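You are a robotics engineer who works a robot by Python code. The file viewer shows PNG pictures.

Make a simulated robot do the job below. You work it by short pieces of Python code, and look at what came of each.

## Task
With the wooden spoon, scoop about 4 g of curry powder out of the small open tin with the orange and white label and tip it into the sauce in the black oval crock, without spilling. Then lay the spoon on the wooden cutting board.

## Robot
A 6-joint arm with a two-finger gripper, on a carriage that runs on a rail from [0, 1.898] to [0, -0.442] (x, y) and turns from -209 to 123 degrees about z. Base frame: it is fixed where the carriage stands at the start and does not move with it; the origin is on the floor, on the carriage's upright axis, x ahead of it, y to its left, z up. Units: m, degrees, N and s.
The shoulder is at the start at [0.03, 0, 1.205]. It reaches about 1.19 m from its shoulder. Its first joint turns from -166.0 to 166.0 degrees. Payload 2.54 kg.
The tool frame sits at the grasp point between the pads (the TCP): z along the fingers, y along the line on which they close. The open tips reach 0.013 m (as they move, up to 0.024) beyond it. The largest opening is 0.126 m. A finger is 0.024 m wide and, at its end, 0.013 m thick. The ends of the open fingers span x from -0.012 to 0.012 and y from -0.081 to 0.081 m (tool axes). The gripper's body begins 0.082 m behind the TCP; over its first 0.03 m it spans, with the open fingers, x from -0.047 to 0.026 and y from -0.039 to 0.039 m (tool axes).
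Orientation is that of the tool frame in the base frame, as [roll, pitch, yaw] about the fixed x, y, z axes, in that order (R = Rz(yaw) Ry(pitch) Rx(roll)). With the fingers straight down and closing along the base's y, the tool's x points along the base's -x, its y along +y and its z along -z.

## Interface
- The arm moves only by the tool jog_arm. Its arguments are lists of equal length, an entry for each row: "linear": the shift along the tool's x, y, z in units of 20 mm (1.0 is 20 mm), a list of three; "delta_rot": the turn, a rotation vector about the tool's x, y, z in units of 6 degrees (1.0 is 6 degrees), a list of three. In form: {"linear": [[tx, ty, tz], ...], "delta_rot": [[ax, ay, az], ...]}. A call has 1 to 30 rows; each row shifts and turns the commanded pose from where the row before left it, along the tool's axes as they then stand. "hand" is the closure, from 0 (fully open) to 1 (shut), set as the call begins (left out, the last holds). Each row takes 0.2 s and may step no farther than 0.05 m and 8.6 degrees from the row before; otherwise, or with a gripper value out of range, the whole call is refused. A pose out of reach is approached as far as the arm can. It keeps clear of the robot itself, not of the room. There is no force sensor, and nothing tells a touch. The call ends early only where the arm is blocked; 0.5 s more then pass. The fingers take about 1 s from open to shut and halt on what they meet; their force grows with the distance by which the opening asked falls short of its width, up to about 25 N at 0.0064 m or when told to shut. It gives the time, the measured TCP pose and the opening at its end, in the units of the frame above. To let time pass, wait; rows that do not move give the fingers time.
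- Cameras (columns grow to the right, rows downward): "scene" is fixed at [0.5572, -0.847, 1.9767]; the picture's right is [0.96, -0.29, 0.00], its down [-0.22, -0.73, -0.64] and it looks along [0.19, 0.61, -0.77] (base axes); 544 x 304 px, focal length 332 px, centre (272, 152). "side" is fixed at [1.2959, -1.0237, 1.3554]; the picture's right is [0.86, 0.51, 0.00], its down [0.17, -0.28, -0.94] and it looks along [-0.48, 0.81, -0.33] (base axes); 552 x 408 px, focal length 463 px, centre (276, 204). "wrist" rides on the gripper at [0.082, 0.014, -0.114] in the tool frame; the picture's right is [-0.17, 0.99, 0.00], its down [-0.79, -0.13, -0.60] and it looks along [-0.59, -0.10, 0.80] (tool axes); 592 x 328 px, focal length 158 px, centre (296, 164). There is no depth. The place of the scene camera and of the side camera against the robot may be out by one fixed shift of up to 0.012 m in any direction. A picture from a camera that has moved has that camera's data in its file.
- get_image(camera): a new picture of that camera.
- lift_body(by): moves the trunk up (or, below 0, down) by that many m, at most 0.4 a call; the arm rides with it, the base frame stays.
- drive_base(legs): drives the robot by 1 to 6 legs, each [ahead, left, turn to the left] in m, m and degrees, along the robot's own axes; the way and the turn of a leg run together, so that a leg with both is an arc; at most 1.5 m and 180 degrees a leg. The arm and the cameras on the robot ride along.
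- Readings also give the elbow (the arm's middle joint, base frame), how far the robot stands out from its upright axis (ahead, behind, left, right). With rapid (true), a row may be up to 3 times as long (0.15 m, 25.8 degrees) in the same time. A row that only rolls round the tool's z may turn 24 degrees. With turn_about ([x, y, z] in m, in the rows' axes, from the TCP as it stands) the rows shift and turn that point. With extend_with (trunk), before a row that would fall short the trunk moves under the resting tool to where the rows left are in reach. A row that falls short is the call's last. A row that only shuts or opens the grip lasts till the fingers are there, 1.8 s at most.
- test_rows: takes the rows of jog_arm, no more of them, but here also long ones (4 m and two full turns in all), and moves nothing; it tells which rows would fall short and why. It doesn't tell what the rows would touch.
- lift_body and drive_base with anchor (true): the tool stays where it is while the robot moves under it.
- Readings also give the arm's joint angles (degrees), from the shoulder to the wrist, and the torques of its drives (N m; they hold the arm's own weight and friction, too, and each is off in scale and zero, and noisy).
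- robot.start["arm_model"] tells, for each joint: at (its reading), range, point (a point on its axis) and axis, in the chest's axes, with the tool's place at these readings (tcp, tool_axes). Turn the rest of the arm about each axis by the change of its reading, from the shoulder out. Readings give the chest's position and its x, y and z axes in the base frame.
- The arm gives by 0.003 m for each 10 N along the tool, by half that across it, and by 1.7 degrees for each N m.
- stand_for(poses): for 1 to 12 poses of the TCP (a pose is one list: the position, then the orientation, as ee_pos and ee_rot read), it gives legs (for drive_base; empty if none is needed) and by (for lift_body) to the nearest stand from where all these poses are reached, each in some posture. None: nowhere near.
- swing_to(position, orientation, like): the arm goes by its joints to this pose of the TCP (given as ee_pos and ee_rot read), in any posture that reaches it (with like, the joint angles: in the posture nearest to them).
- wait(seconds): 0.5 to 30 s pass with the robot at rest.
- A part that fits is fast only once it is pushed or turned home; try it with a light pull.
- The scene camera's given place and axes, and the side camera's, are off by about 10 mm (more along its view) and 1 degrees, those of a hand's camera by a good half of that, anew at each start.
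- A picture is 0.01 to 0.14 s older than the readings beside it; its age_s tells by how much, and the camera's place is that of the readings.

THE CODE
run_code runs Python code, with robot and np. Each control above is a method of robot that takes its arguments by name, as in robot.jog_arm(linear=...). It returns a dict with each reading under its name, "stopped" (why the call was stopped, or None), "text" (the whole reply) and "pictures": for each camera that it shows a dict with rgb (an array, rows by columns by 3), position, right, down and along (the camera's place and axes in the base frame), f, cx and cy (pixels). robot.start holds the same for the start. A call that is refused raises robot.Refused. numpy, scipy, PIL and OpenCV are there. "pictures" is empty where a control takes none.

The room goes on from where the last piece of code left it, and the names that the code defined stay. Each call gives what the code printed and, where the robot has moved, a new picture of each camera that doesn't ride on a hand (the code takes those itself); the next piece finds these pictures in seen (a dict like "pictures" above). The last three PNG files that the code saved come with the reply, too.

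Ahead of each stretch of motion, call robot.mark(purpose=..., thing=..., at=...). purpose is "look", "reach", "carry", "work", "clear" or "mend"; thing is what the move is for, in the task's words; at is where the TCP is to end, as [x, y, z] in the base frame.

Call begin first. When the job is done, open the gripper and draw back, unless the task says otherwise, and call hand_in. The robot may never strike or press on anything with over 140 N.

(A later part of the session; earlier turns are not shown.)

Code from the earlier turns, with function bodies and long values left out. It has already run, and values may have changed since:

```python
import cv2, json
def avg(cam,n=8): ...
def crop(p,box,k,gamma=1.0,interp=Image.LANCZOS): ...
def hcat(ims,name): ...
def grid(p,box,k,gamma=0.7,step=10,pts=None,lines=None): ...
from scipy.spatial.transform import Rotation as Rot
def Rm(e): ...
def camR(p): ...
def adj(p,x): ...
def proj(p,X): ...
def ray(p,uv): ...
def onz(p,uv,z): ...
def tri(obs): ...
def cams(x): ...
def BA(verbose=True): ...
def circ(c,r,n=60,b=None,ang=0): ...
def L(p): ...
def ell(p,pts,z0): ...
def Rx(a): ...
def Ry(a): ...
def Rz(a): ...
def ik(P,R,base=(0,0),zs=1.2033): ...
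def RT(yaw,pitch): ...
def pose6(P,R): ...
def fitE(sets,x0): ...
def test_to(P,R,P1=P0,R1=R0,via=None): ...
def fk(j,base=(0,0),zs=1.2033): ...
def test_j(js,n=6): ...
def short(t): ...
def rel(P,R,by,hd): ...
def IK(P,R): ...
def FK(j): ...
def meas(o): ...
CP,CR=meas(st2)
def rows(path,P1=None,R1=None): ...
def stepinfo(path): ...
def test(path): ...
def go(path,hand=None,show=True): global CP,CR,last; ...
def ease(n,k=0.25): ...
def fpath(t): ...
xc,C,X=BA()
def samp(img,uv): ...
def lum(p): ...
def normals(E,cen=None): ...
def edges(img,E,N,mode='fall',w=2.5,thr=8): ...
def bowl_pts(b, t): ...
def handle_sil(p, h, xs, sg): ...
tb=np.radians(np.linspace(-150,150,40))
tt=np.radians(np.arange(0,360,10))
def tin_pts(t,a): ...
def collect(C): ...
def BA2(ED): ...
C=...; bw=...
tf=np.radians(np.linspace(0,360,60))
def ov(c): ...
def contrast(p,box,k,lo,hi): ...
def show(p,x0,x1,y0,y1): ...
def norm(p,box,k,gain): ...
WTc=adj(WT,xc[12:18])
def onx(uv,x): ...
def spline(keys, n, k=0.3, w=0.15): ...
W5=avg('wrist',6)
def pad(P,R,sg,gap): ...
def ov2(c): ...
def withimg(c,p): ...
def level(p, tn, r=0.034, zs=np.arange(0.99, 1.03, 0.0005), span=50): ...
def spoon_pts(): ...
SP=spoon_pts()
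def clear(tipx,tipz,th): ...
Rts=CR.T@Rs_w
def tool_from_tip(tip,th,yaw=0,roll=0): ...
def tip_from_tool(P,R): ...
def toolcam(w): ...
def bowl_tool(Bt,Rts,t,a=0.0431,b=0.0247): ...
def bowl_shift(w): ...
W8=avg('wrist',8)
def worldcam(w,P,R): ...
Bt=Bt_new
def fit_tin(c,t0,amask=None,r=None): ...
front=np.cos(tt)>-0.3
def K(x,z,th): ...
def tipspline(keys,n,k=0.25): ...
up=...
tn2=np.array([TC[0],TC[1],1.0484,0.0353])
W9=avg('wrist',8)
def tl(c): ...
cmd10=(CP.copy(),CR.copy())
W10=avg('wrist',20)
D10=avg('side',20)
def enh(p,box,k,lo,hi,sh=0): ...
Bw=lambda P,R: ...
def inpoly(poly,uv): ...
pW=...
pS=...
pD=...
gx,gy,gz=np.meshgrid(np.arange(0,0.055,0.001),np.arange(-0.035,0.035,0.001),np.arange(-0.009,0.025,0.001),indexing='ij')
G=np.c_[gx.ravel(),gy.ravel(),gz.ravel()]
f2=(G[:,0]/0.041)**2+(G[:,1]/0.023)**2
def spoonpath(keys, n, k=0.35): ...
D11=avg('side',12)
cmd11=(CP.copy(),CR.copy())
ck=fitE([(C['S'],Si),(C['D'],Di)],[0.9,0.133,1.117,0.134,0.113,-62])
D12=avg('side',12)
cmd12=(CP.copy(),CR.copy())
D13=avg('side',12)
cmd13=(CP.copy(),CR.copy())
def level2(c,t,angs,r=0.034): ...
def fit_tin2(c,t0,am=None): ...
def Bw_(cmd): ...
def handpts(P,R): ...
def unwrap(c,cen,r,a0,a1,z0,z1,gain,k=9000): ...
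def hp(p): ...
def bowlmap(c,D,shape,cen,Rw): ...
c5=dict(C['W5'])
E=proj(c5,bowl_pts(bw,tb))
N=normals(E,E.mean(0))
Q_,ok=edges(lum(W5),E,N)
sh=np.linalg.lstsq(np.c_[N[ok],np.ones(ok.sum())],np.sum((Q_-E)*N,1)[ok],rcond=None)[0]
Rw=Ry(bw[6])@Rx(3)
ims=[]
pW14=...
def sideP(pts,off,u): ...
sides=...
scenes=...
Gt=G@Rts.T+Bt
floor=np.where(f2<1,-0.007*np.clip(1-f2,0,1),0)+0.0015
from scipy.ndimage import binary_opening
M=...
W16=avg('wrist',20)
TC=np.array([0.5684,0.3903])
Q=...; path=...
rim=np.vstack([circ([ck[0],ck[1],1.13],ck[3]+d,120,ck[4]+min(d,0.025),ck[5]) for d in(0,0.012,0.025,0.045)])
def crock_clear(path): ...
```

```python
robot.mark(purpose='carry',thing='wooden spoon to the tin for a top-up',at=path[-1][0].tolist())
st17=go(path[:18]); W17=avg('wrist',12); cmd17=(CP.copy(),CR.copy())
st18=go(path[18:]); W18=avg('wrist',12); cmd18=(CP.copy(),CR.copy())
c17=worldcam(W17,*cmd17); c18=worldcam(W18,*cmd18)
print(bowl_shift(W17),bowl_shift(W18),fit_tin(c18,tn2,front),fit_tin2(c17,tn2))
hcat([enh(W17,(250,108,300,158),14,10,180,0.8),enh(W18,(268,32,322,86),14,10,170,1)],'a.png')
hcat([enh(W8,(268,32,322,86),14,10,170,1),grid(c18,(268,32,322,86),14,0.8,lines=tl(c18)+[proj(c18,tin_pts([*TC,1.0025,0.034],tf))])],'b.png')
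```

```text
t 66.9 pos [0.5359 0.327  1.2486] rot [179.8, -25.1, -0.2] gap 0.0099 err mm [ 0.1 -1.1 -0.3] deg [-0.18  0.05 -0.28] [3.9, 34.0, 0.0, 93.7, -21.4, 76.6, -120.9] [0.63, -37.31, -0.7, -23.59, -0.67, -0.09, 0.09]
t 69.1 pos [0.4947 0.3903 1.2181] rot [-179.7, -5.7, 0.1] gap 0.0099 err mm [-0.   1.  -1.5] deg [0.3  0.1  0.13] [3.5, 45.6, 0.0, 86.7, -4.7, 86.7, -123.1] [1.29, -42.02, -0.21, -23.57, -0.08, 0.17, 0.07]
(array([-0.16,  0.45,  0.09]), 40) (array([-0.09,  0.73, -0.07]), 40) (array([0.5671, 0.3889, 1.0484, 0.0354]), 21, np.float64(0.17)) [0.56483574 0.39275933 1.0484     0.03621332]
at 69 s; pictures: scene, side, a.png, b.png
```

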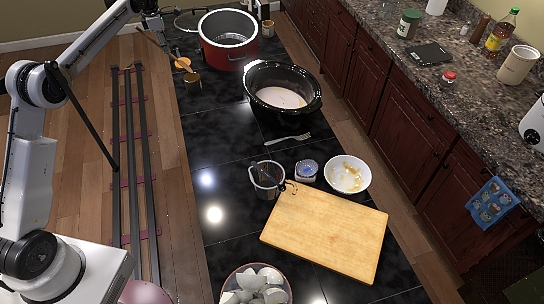

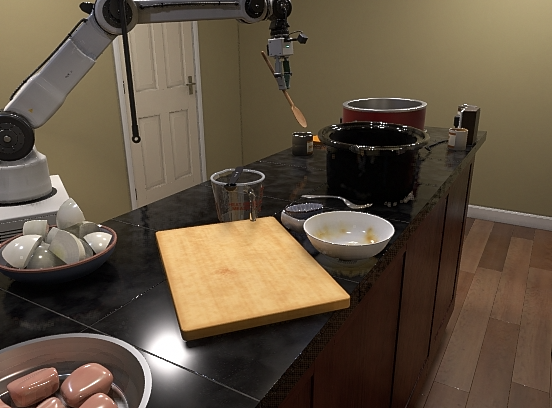

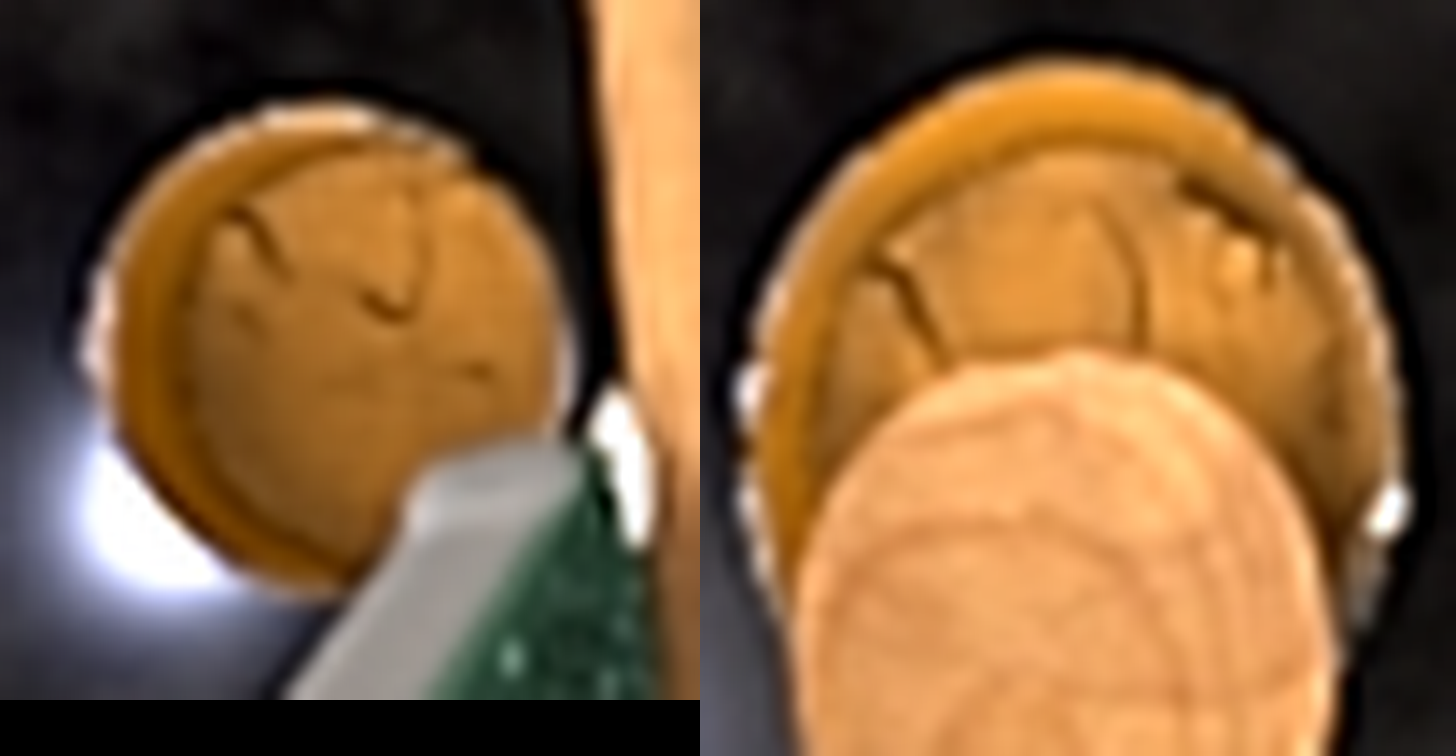

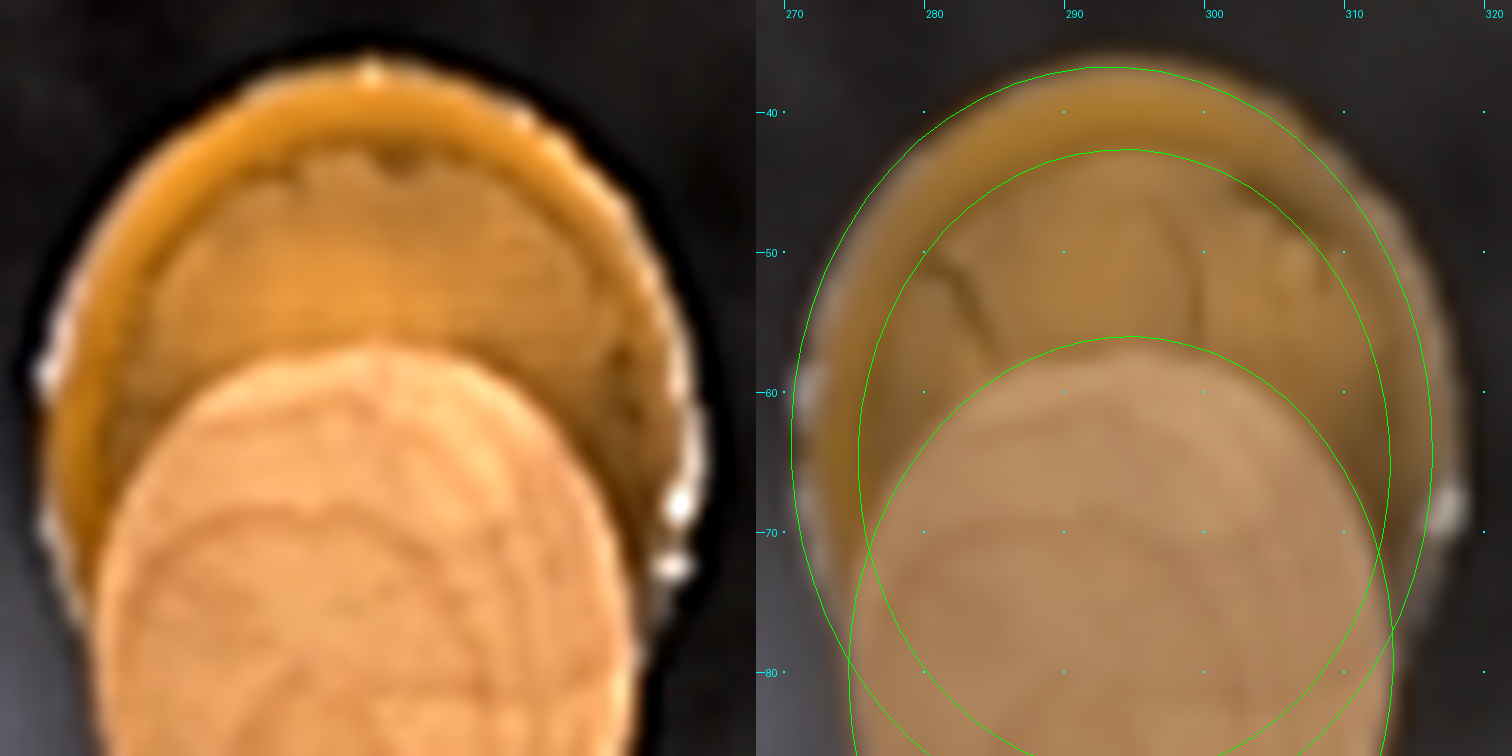

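```python
TC=np.array([0.5669,0.3888]); tn2[:2]=TC
dip2=[(0.010,1.04,60),(0.010,1.006,63),(0.0135,0.9925,61.5),(0.022,0.9915,55),(0.030,0.9925,48.5)]
path,Q=tipspline(dip2,18); print(stepinfo(path),min(clear(q[0],q[2],q[3]) for q in Q),test(path))
robot.mark(purpose='work',thing='scoop curry powder from the tin with the wooden spoon',at=K(*up[-1])[0].tolist())
st19=go(path); W19=avg('wrist',3); c19=worldcam(W19,CP,CR); t19=fit_tin(c19,tn2,np.cos(tt)>-0.5); print(t19)
assert np.linalg.norm(t19[0][:2]-TC)<0.003
up2=[(0.0305,0.998,45.5)]+[(0.0307,z,a) for _,z,a in up[1:]]
path,Q=tipspline(up2,21,0.2); print(stepinfo(path),min(clear(q[0],q[2],q[3]) for q in Q))
st20=go(path); W20=avg('wrist',12); D20=avg('side',12); S20=avg('scene',12); cmd20=(CP.copy(),CR.copy())
hcat([enh(W19,(262,36,326,100),11,10,140,0.7),enh(W20,(268,40,320,104),11,10,250,0.5)],'a.png')
hcat([grid(withimg('S',S20),(180,62,204,82),30,1,lines=[proj(C['S'],Bw_(cmd20))]),grid(withimg('D',D20),(290,116,316,136),30,1,lines=[proj(C['D'],Bw_(cmd20))])],'b.png')
```

```text
(18, np.float64(9.1), np.float64(3.7)) 0.003251044279211003 every row is in reach
t 73.2 pos [0.4965 0.3893 1.1289] rot [179.9, -12.1, 0.0] gap 0.0099 err mm [ 0.4  1.5 -0.6] deg [-0.1   0.2  -0.02] [2.1, 44.3, 0.0, 100.8, -10.4, 83.7, -121.3] [0.97, -41.03, -0.7, -22.84, -0.4, 0.3, 0.07]
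(array([0.5672, 0.3902, 1.0484, 0.0354]), 24, np.float64(0.19))
(21, np.float64(6.9), np.float64(3.4)) 0.0026233763952909217
t 79.0 pos [0.4277 0.3885 1.0871] rot [179.5, -60.7, 0.4] gap 0.0099 err mm [-0.4  0.7 -0.2] deg [-0.24  0.1  -0.04] [-13.1, 41.6, 0.0, 127.2, -59.7, 75.7, -98.5] [0.56, -36.96, -0.55, -19.63, -1.74, 0.19, 0.13]
at 79 s; pictures: scene, side, a.png, b.png
```

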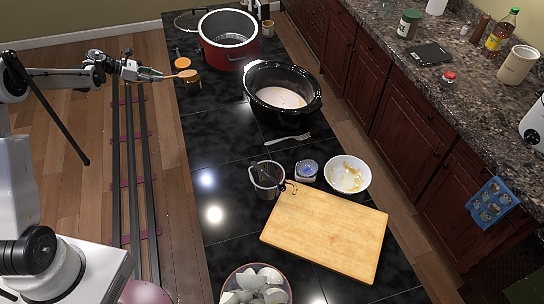

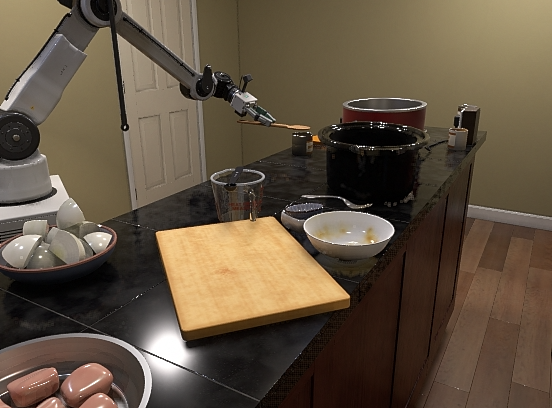

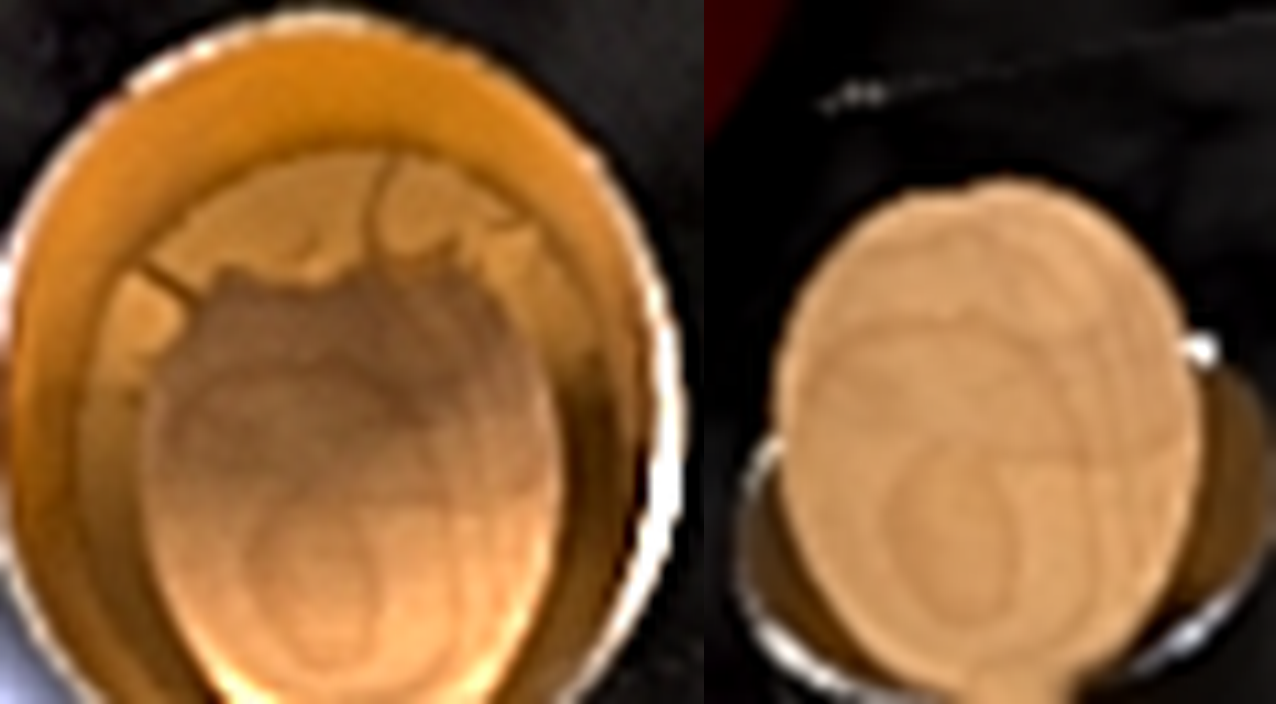

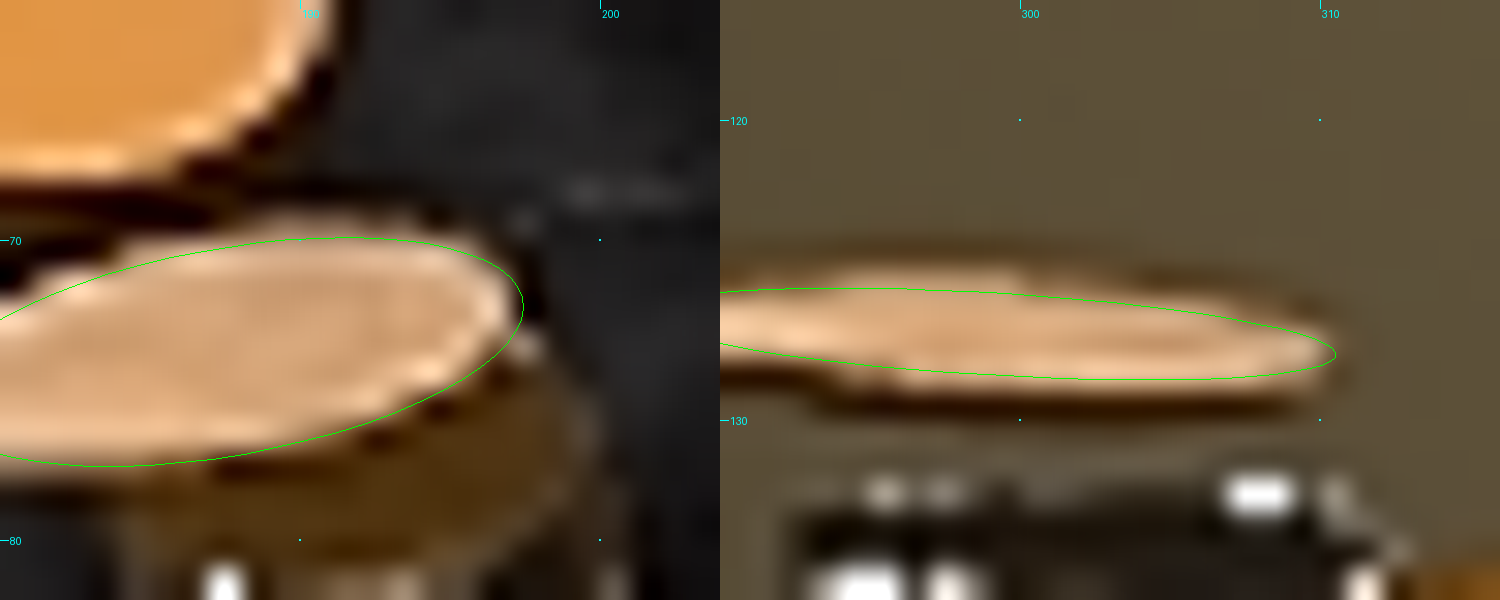

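```python
TC=np.array([0.5671,0.3898]); tn2[:2]=TC
dip3=[(0.024,1.060,22),(0.014,1.040,48),(0.008,1.008,64),(0.012,0.9885,64),(0.022,0.987,57),(0.0303,0.988,50.3)]
path,Q=tipspline(dip3,26,0.15); print(stepinfo(path),min(clear(q[0],q[2],q[3]) for q in Q),test(path))
assert min(clear(q[0],q[2],q[3]) for q in Q)>0.002
robot.mark(purpose='work',thing='scoop curry powder from the tin with the wooden spoon',at=K(*up[-1])[0].tolist())
st21=go(path); W21=avg('wrist',4); c21=worldcam(W21,CP,CR); t21=fit_tin(c21,tn2,np.cos(tt)>-0.5); print(t21)
hcat([enh(W9,(262,36,326,100),11,10,140,0.7),enh(W21,(262,36,326,100),11,10,140,0.7)],'a.png')
```

```text
(26, np.float64(10.7), np.float64(4.5)) 0.0029306004449531076 every row is in reach
t 84.8 pos [0.5006 0.3904 1.1294] rot [-180.0, -10.3, -0.2] gap 0.0099 err mm [-0.3  1.6  1.3] deg [ 0.   0.2 -0.2] [2.8, 45.5, 0.0, 99.8, -8.7, 84.5, -121.9] [0.6, -41.64, -0.62, -23.12, -0.34, 0.23, 0.12]
(array([0.5664, 0.3888, 1.0484, 0.0353]), 22, np.float64(0.23))
at 86 s; pictures: scene, side, a.png
```

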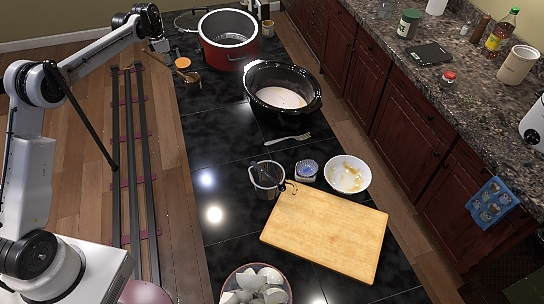

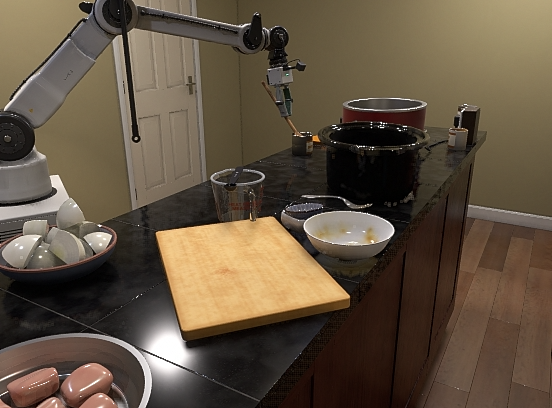

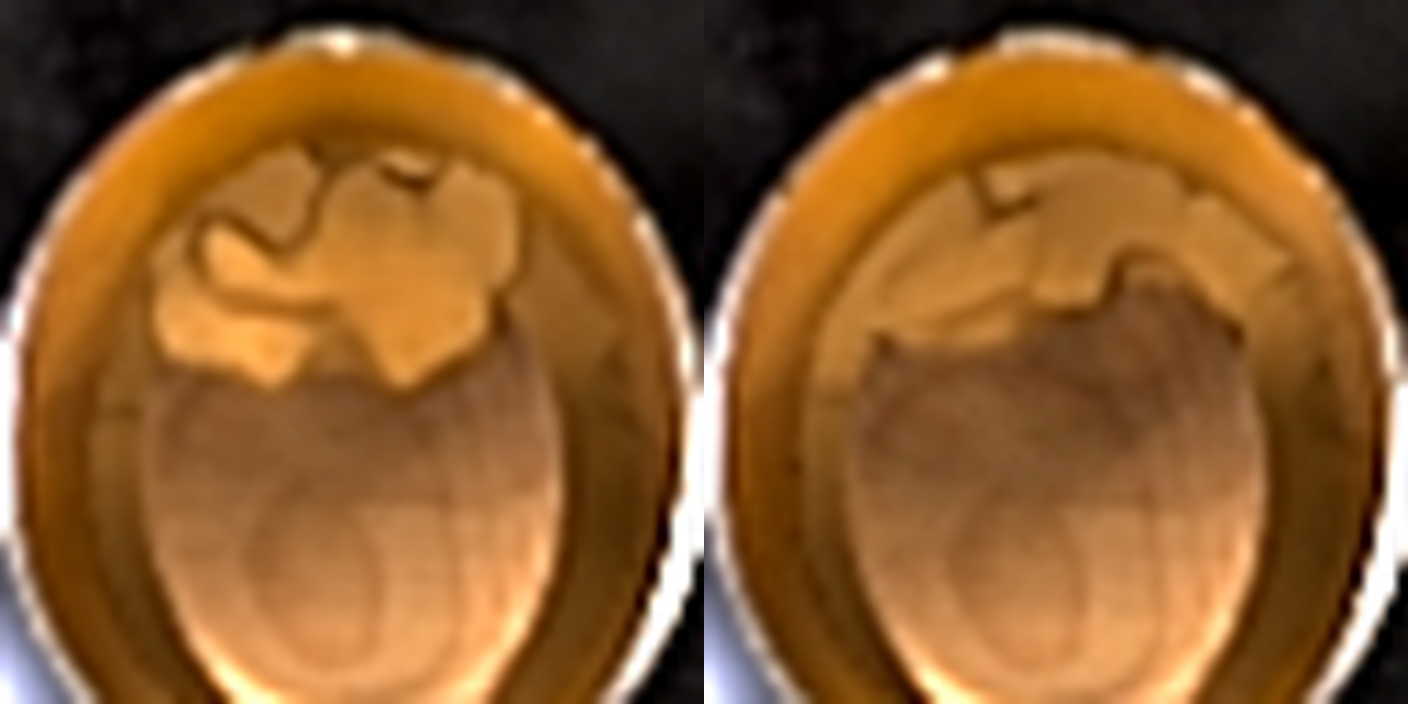

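```python
TC=np.array([0.5668,0.3893]); tn2[:2]=TC
up3=up[:-1]+[(0.029,1.075,-3)]
path,Q=tipspline(up3,24,0.2); print(stepinfo(path),min(clear(q[0],q[2],q[3]) for q in Q))
st22=go(path); W22=avg('wrist',12); D22=avg('side',12); S22=avg('scene',12); cmd22=(CP.copy(),CR.copy())
hcat([enh(W10,(268,40,320,104),11,10,250,0.5),enh(W22,(268,40,320,104),11,10,250,0.5)],'a.png')
hcat([grid(withimg('S',S22),(180,62,204,82),30,1,lines=[proj(C['S'],Bw_(cmd22))]),grid(withimg('D',D22),(290,116,316,136),30,1,lines=[proj(C['D'],Bw_(cmd22))])],'b.png')
```

```text
(24, np.float64(6.3), np.float64(3.2)) 0.0023241290810609924
t 95.5 pos [0.4247 0.3895 1.0811] rot [-179.8, -63.8, 0.0] gap 0.0099 err mm [-1.1  1.2 -0.3] deg [ 0.09 -0.    0.18] [-13.7, 42.6, 0.0, 129.3, -62.8, 75.6, -97.2] [0.52, -36.8, -0.42, -19.32, -1.84, 0.16, 0.1]
at 96 s; pictures: scene, side, a.png, b.png
```

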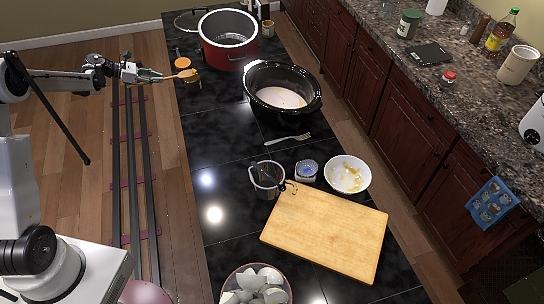

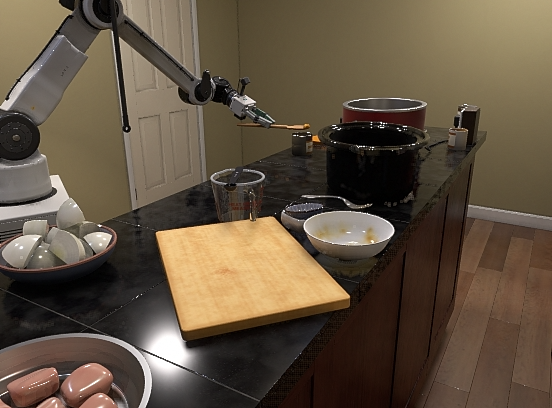

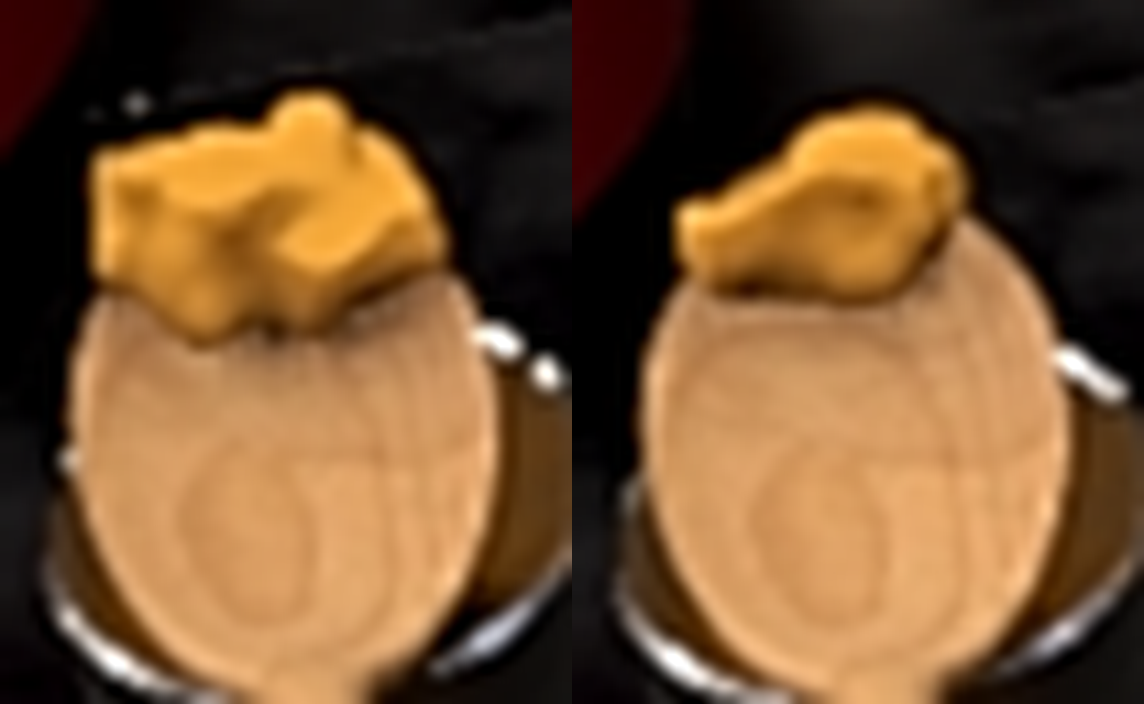

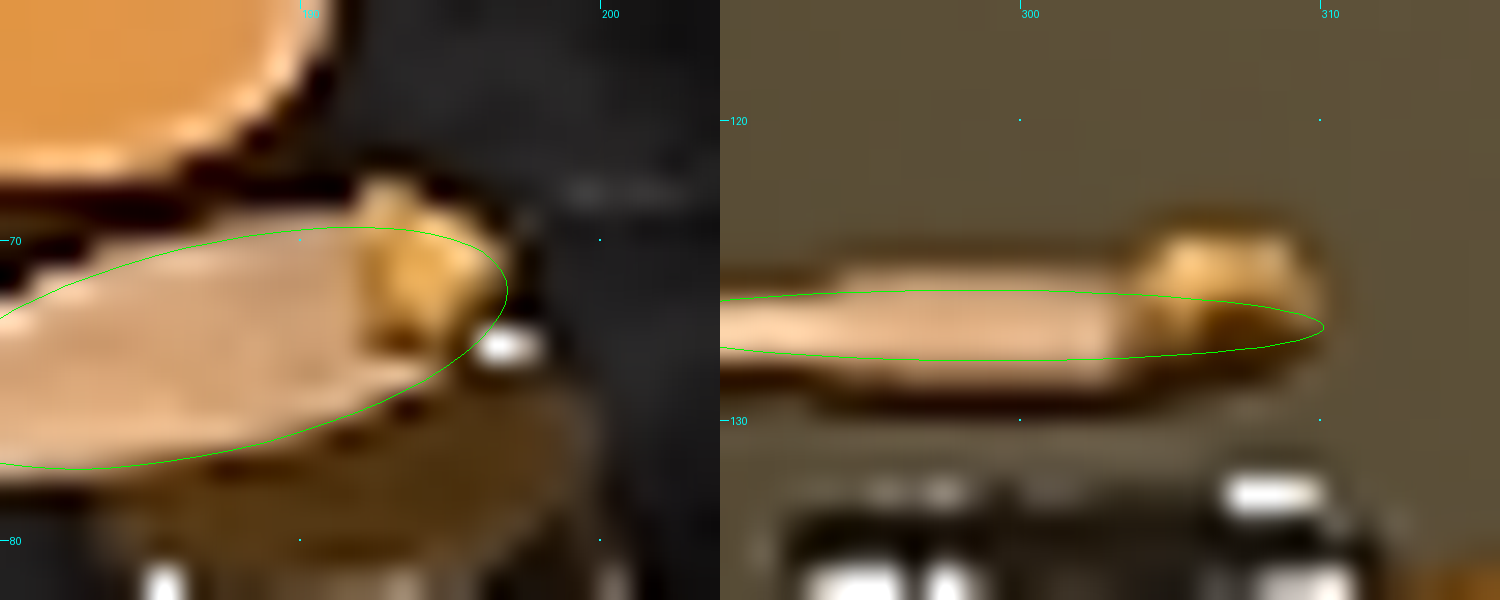

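```python
pW2=(np.array([(678,210),(715,198),(750,175),(785,155),(805,125),(845,107),(890,105),(920,115),(935,140),(958,155),(968,190),(950,230),(915,270),(880,298),(830,298),(770,290),(720,297),(690,275),(678,240)])-[572,0])/11+[268,40]
pS2=np.array([(355,250),(358,195),(385,180),(415,200),(455,205),(490,235),(503,275),(480,300),(445,340),(400,355),(360,345)])/30+[180,62]
pD2=(np.array([(1110,300),(1135,270),(1160,240),(1200,228),(1280,230),(1305,265),(1325,310),(1310,370),(1110,380)])-[720,0])/30+[290,116]
def hull(pw,ps,pd,cm,er=0):
    Gw=Gt@cm[1].T+cm[0]
    def shrink(p,e): c=p.mean(0); d=p-c; return c+d*(1-e/np.linalg.norm(d,axis=1))[:,None]
    m=inpoly(shrink(pw,er),proj(WTc,Gt))&inpoly(shrink(ps,er*.6)+[0.2,0.4],proj(C['S'],Gw))&(inpoly(shrink(pd,er*.5),proj(C['D'],Gw))|(G[:,2]<0))&(G[:,2]>floor)
    return m.sum()/1000,G[m].min(0).round(3).tolist(),G[m].max(0).round(3).tolist()
for er in(0,0.5,1.0): print(er,hull(pW,pS,pD,cmd10,er),hull(pW2,pS2,pD2,cmd22,er))
print(cv2.contourArea(pW.astype(np.float32)),cv2.contourArea(pW2.astype(np.float32)),cv2.contourArea(pW14.astype(np.float32)))
```

```text
0 (np.float64(9.562), [0.015, -0.021, -0.003], [0.043, 0.02, 0.015]) (np.float64(5.366), [0.021, -0.016, -0.002], [0.043, 0.019, 0.013])
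0.5 (np.float64(8.108), [0.016, -0.02, -0.003], [0.042, 0.02, 0.015]) (np.float64(4.333), [0.023, -0.016, -0.002], [0.042, 0.018, 0.012])
1.0 (np.float64(6.737), [0.017, -0.019, -0.003], [0.041, 0.019, 0.014]) (np.float64(3.38), [0.023, -0.015, -0.002], [0.041, 0.017, 0.011])
520.2547198754619 322.0207778993645 438.63749504089355
at 96 s; pictures: none, as the robot has not moved
```

```python
path,Q=spoonpath([(0.60,0.385,1.115,-9,0,0),(0.66,0.345,1.165,-9,0,0),(0.76,0.255,1.19,-5,0,0),(0.86,0.17,1.18,1,0,0),(0.912,0.143,1.14,12,0,0),(0.92,0.138,1.11,22,0,0)],30,0.22)
print(stepinfo(path),test(path),crock_clear(path).min())
robot.mark(purpose='carry',thing='curry powder on the spoon to the black crock',at=path[-1][0].tolist())
st23=go(path); W23=avg('wrist',10); cmd23=(CP.copy(),CR.copy())
hcat([enh(W22,(268,40,320,104),11,10,250,0.5),enh(W23,(268,40,320,104),11,10,250,0.5)],'a.png')
crop(W23,(0,0,592,328),2,0.8).save('b.png')
```

```text
(30, np.float64(24.7), np.float64(3.8)) every row is in reach 0.026
t 101.9 pos [0.7678 0.1378 1.1868] rot [-180.0, -38.8, -0.2] gap 0.0099 err mm [-0.8  0.8 -0.8] deg [ 0.   0.  -0.2] [24.0, 34.6, 0.0, 106.1, -25.5, 59.7, -136.5] [1.26, -37.12, -0.12, -24.21, -0.74, -0.27, 0.08]
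at 102 s; pictures: scene, side, a.png, b.png
```

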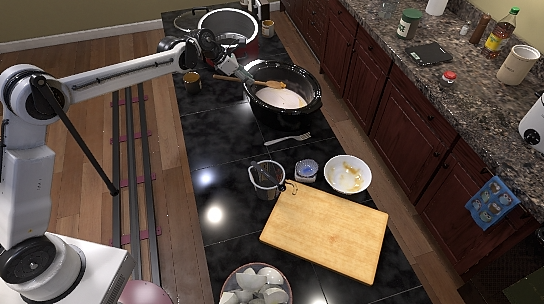

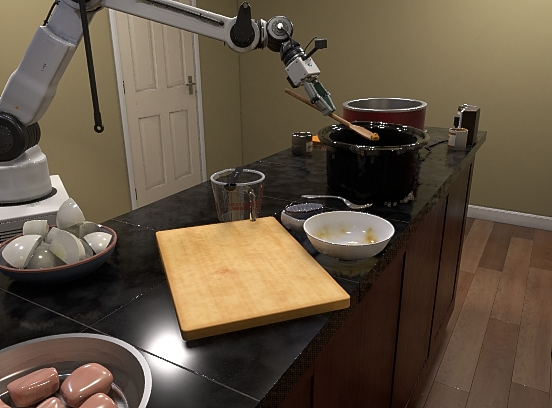

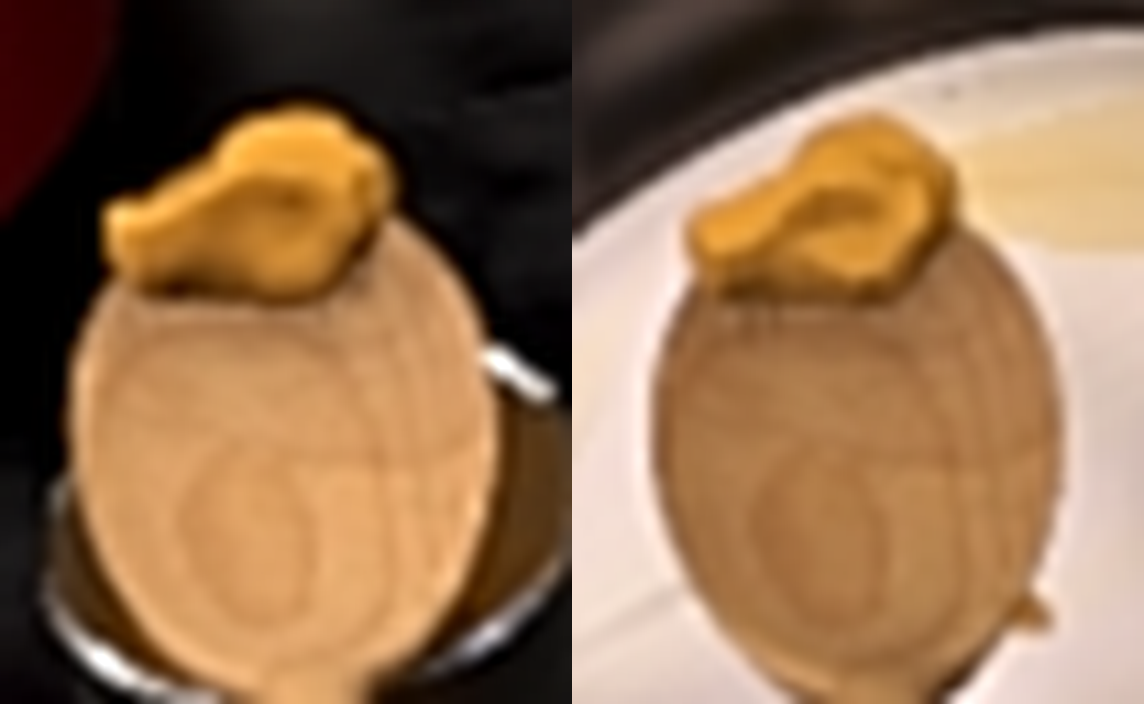

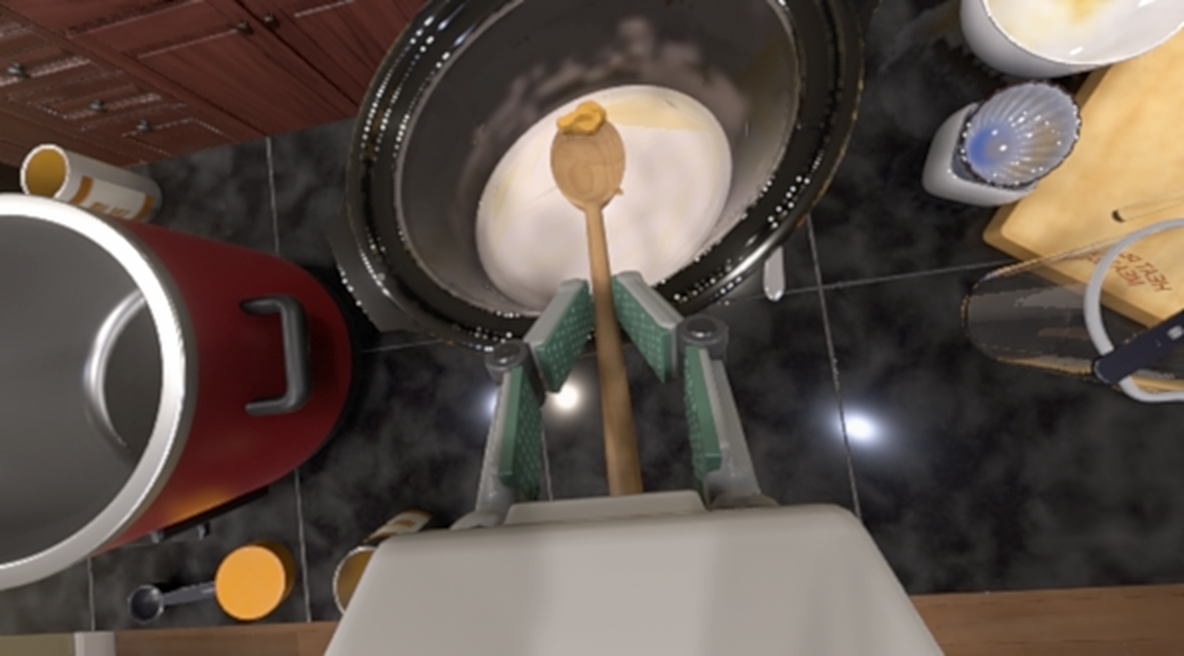

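```python
path,Q=spoonpath([(0.92,0.138,1.10,31,0,25),(0.92,0.138,1.10,34,0,65)],13,0.25); print(stepinfo(path),test(path),crock_clear(path).min())
robot.mark(purpose='work',thing='tip the curry powder into the sauce in the black crock',at=path[-1][0].tolist())
st24=go(path); W24=avg('wrist',10); cmd24=(CP.copy(),CR.copy())
crop(W24,(170,0,470,200),4).save('a.png')
```

```text
(13, np.float64(4.6), np.float64(7.6)) every row is in reach 0.026
t 105.0 pos [0.781  0.1251 1.1991] rot [-131.6, -2.0, -52.3] gap 0.0099 err mm [-1.6  1.4 -0.2] deg [-0.29  0.21  0.02] [32.6, 29.5, 0.0, 111.5, 9.3, 42.2, -105.2] [1.69, -34.54, -0.51, -23.45, 0.32, -0.62, 0.04]
at 106 s; pictures: scene, side, a.png
```

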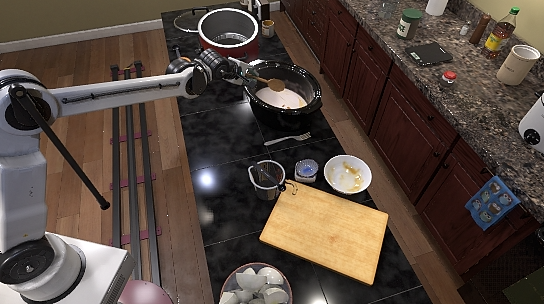

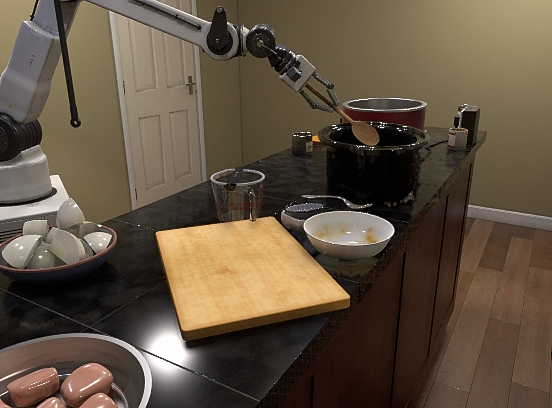

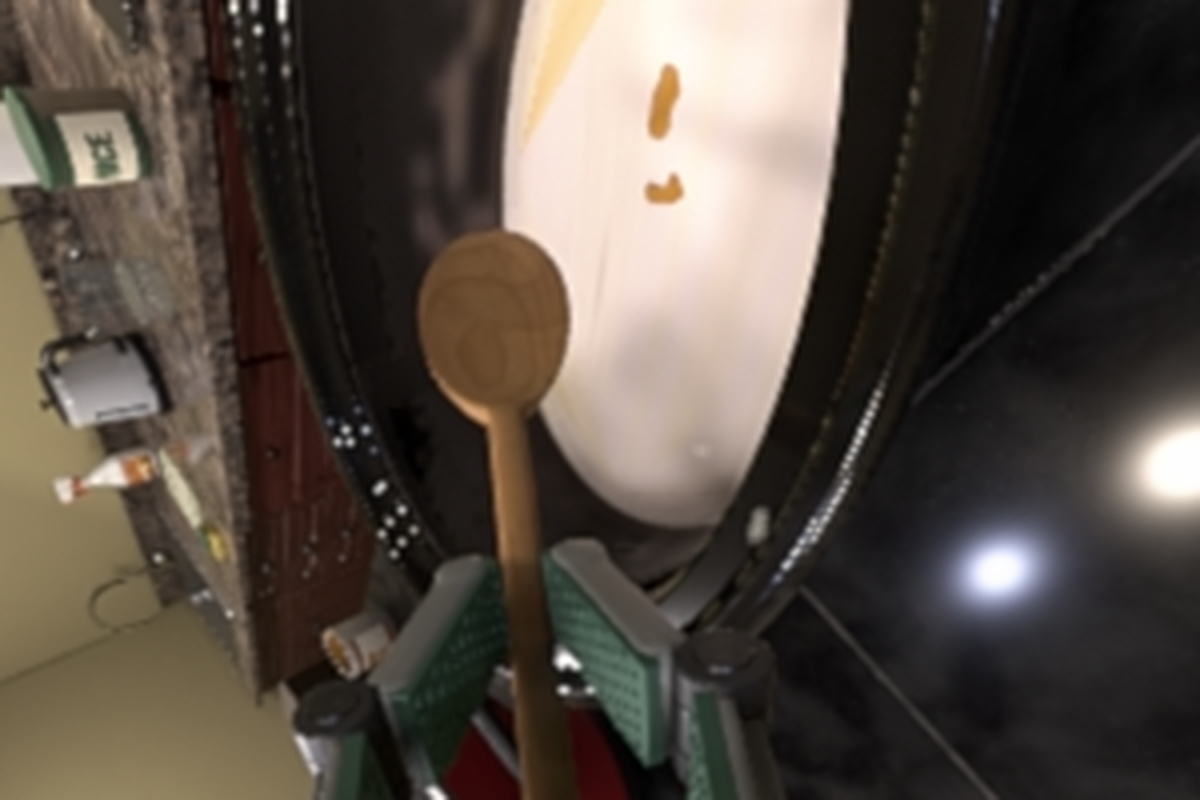

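```python
print('cup handle',tri([(C['S'],(296,188)),(C['D'],(252.5,191))]).round(3),'cup',tri([(C['S'],(267.5,174.5)),(C['D'],(238,177))]).round(3),'onion bowl',onz(C['S'],(256,297),1.04).round(3))
TIPB=np.array([0.999,-0.514])
path,Q=spoonpath([(0.917,0.125,1.155,25,0,42),(0.92,0.03,1.19,14,-3,12),(0.945,-0.17,1.185,8,-9,0),(0.98,-0.40,1.145,4,-17,0),(0.996,-0.50,1.085,1,-20,0),(*TIPB,1.04,0,-20,0)],30,0.18)
print(stepinfo(path),test(path),crock_clear(path).min())
obst=np.vstack([circ([0.733,-0.237,1.08],r,40) for r in(0.03,0.065)]+[[[0.79,-0.31,1.07],[0.76,-0.305,1.085],[0.70,-0.17,1.085]]]+[circ([0.57,-0.59,1.06],0.115,40),circ([0.57,-0.59,1.10],0.07,40)])
def allpts(p):
    hs=np.array([[x,0,-0.006] for x in np.arange(-0.26,0,0.02)])
    return np.vstack([handpts(*p),np.vstack([SP,hs])@(p[1]@Rts).T+p[0]+p[1]@Bt])
fin=tool_from_tip([*TIPB,1.007],-1.2,-20)
for p in path[8::3]+[path[-1],fin]: print(p[0].round(3),IK(*p),np.linalg.norm(allpts(p)[:,None]-obst[None],axis=2).min().round(3))
```

```text
cup handle [ 0.813 -0.306  1.072] cup [ 0.734 -0.235  1.075] onion bowl [ 0.595 -0.59   1.04 ]
(30, np.float64(33.1), np.float64(11.0)) every row is in reach 0.039
[0.76  0.011 1.242] [  31.5   20.6   87.2  -26.8   47.9 -131. ] 0.215
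[ 0.77  -0.072  1.232] [  36.5   18.6   92.4  -30.8   47.1 -136. ] 0.153
[ 0.783 -0.157  1.222] [  43.    17.5   96.1  -30.9   44.4 -140.1] 0.119
[ 0.798 -0.241  1.207] [  49.9   18.1   98.3  -28.9   41.3 -143.7] 0.104
[ 0.814 -0.323  1.183] [  56.7   20.6   99.   -26.4   38.5 -147.6] 0.081
[ 0.829 -0.404  1.143] [  63.2   25.4   99.2  -24.    35.1 -151.4] 0.07
[ 0.838 -0.452  1.079] [  67.    32.2  100.   -21.9   32.2 -154.6] 0.072
[ 0.839 -0.457  1.055] [  67.4   34.6  100.4  -21.6   31.7 -155. ] 0.068
[ 0.839 -0.457  1.055] [  67.4   34.6  100.4  -21.6   31.7 -155. ] 0.068
[ 0.839 -0.457  1.019] [  67.3   38.2  101.2  -22.7   30.6 -154.1] 0.048
at 106 s; pictures: scene, side
```

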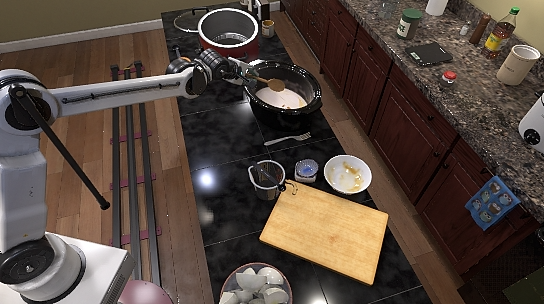

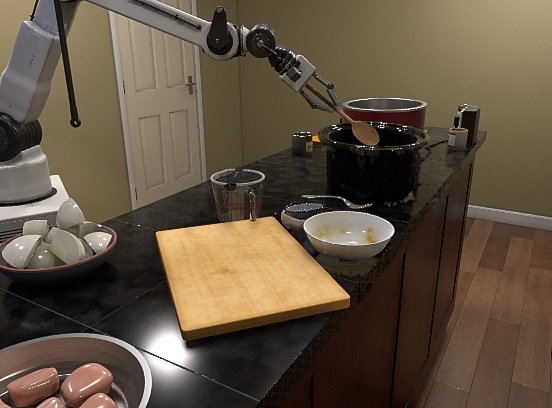

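```python
keysB=[(0.917,0.125,1.155,25,0,42),(0.92,0.03,1.19,14,-3,12),(0.945,-0.17,1.185,8,-9,0),(0.98,-0.40,1.145,4,-17,0),(0.996,-0.50,1.085,1,-20,0),(*TIPB,1.04,0,-20,0)]
dense,Qd=spoonpath(keysB,400,1e-4); dense=[(CP,CR)]+dense; 
cost=np.r_[0,np.cumsum([np.hypot(np.linalg.norm(b[0]-a[0])/0.035,np.degrees(Rot.from_matrix(a[1].T@b[1]).magnitude())/7) for a,b in zip(dense,dense[1:])])]
path=[dense[min(np.searchsorted(cost,t*cost[-1]),400)] for t in ease(32,0.18)]
print(stepinfo(path),test(path[:30]),crock_clear(path).min())
assert stepinfo(path)[2]<8.5
robot.mark(purpose='carry',thing='wooden spoon to the wooden cutting board',at=fin[0].tolist())
st25=go(path[:21]); W25=avg('wrist',6); cmd25=(CP.copy(),CR.copy())
st26=go(path[21:]); W26=avg('wrist',6); cmd26=(CP.copy(),CR.copy()); D26=avg('side',6); print(bowl_shift(W25))
c25=worldcam(W25,*cmd25); c26=worldcam(W26,*cmd26)
bd=np.array([X[n] for n in('bA','bB','bC','bD','bA')])
def bl(c): 
    Ls=[]
    for a,b in zip(bd,bd[1:]):
        P=np.linspace(a,b,20); P=P[(P-c['position'])@c['along']>0.03]; 
        if len(P)>1: Ls.append(proj(c,P))
    return Ls
grid(c25,(150,0,550,270),4,1,lines=bl(c25)).save('a.png'); grid(c26,(100,0,500,270),4,1,lines=bl(c26)).save('b.png')
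```

```text
(32, np.float64(32.7), np.float64(6.3)) every row is in reach 0.041
t 110.5 pos [ 0.7961 -0.2435  1.2066] rot [179.9, -54.9, -12.8] gap 0.0099 err mm [-2.1  0.4  0.5] deg [-0.1  -0.17 -0.06] [50.1, 18.5, 0.0, 118.8, -29.1, 41.2, -143.6] [1.52, -26.86, -0.56, -22.1, -0.74, -0.58, 0.08]
t 113.3 pos [ 0.8387 -0.4558  1.0566] rot [-179.9, -60.5, -19.9] gap 0.0099 err mm [-0.7  1.2  1.3] deg [0.15 0.27 0.19] [67.5, 35.9, 0.0, 138.4, -21.5, 31.9, -155.2] [0.36, -33.16, -0.79, -17.71, -0.39, -0.68, 0.1]
(array([-0.6 ,  0.39, -0.14]), 30)
at 113 s; pictures: scene, side, a.png, b.png
```

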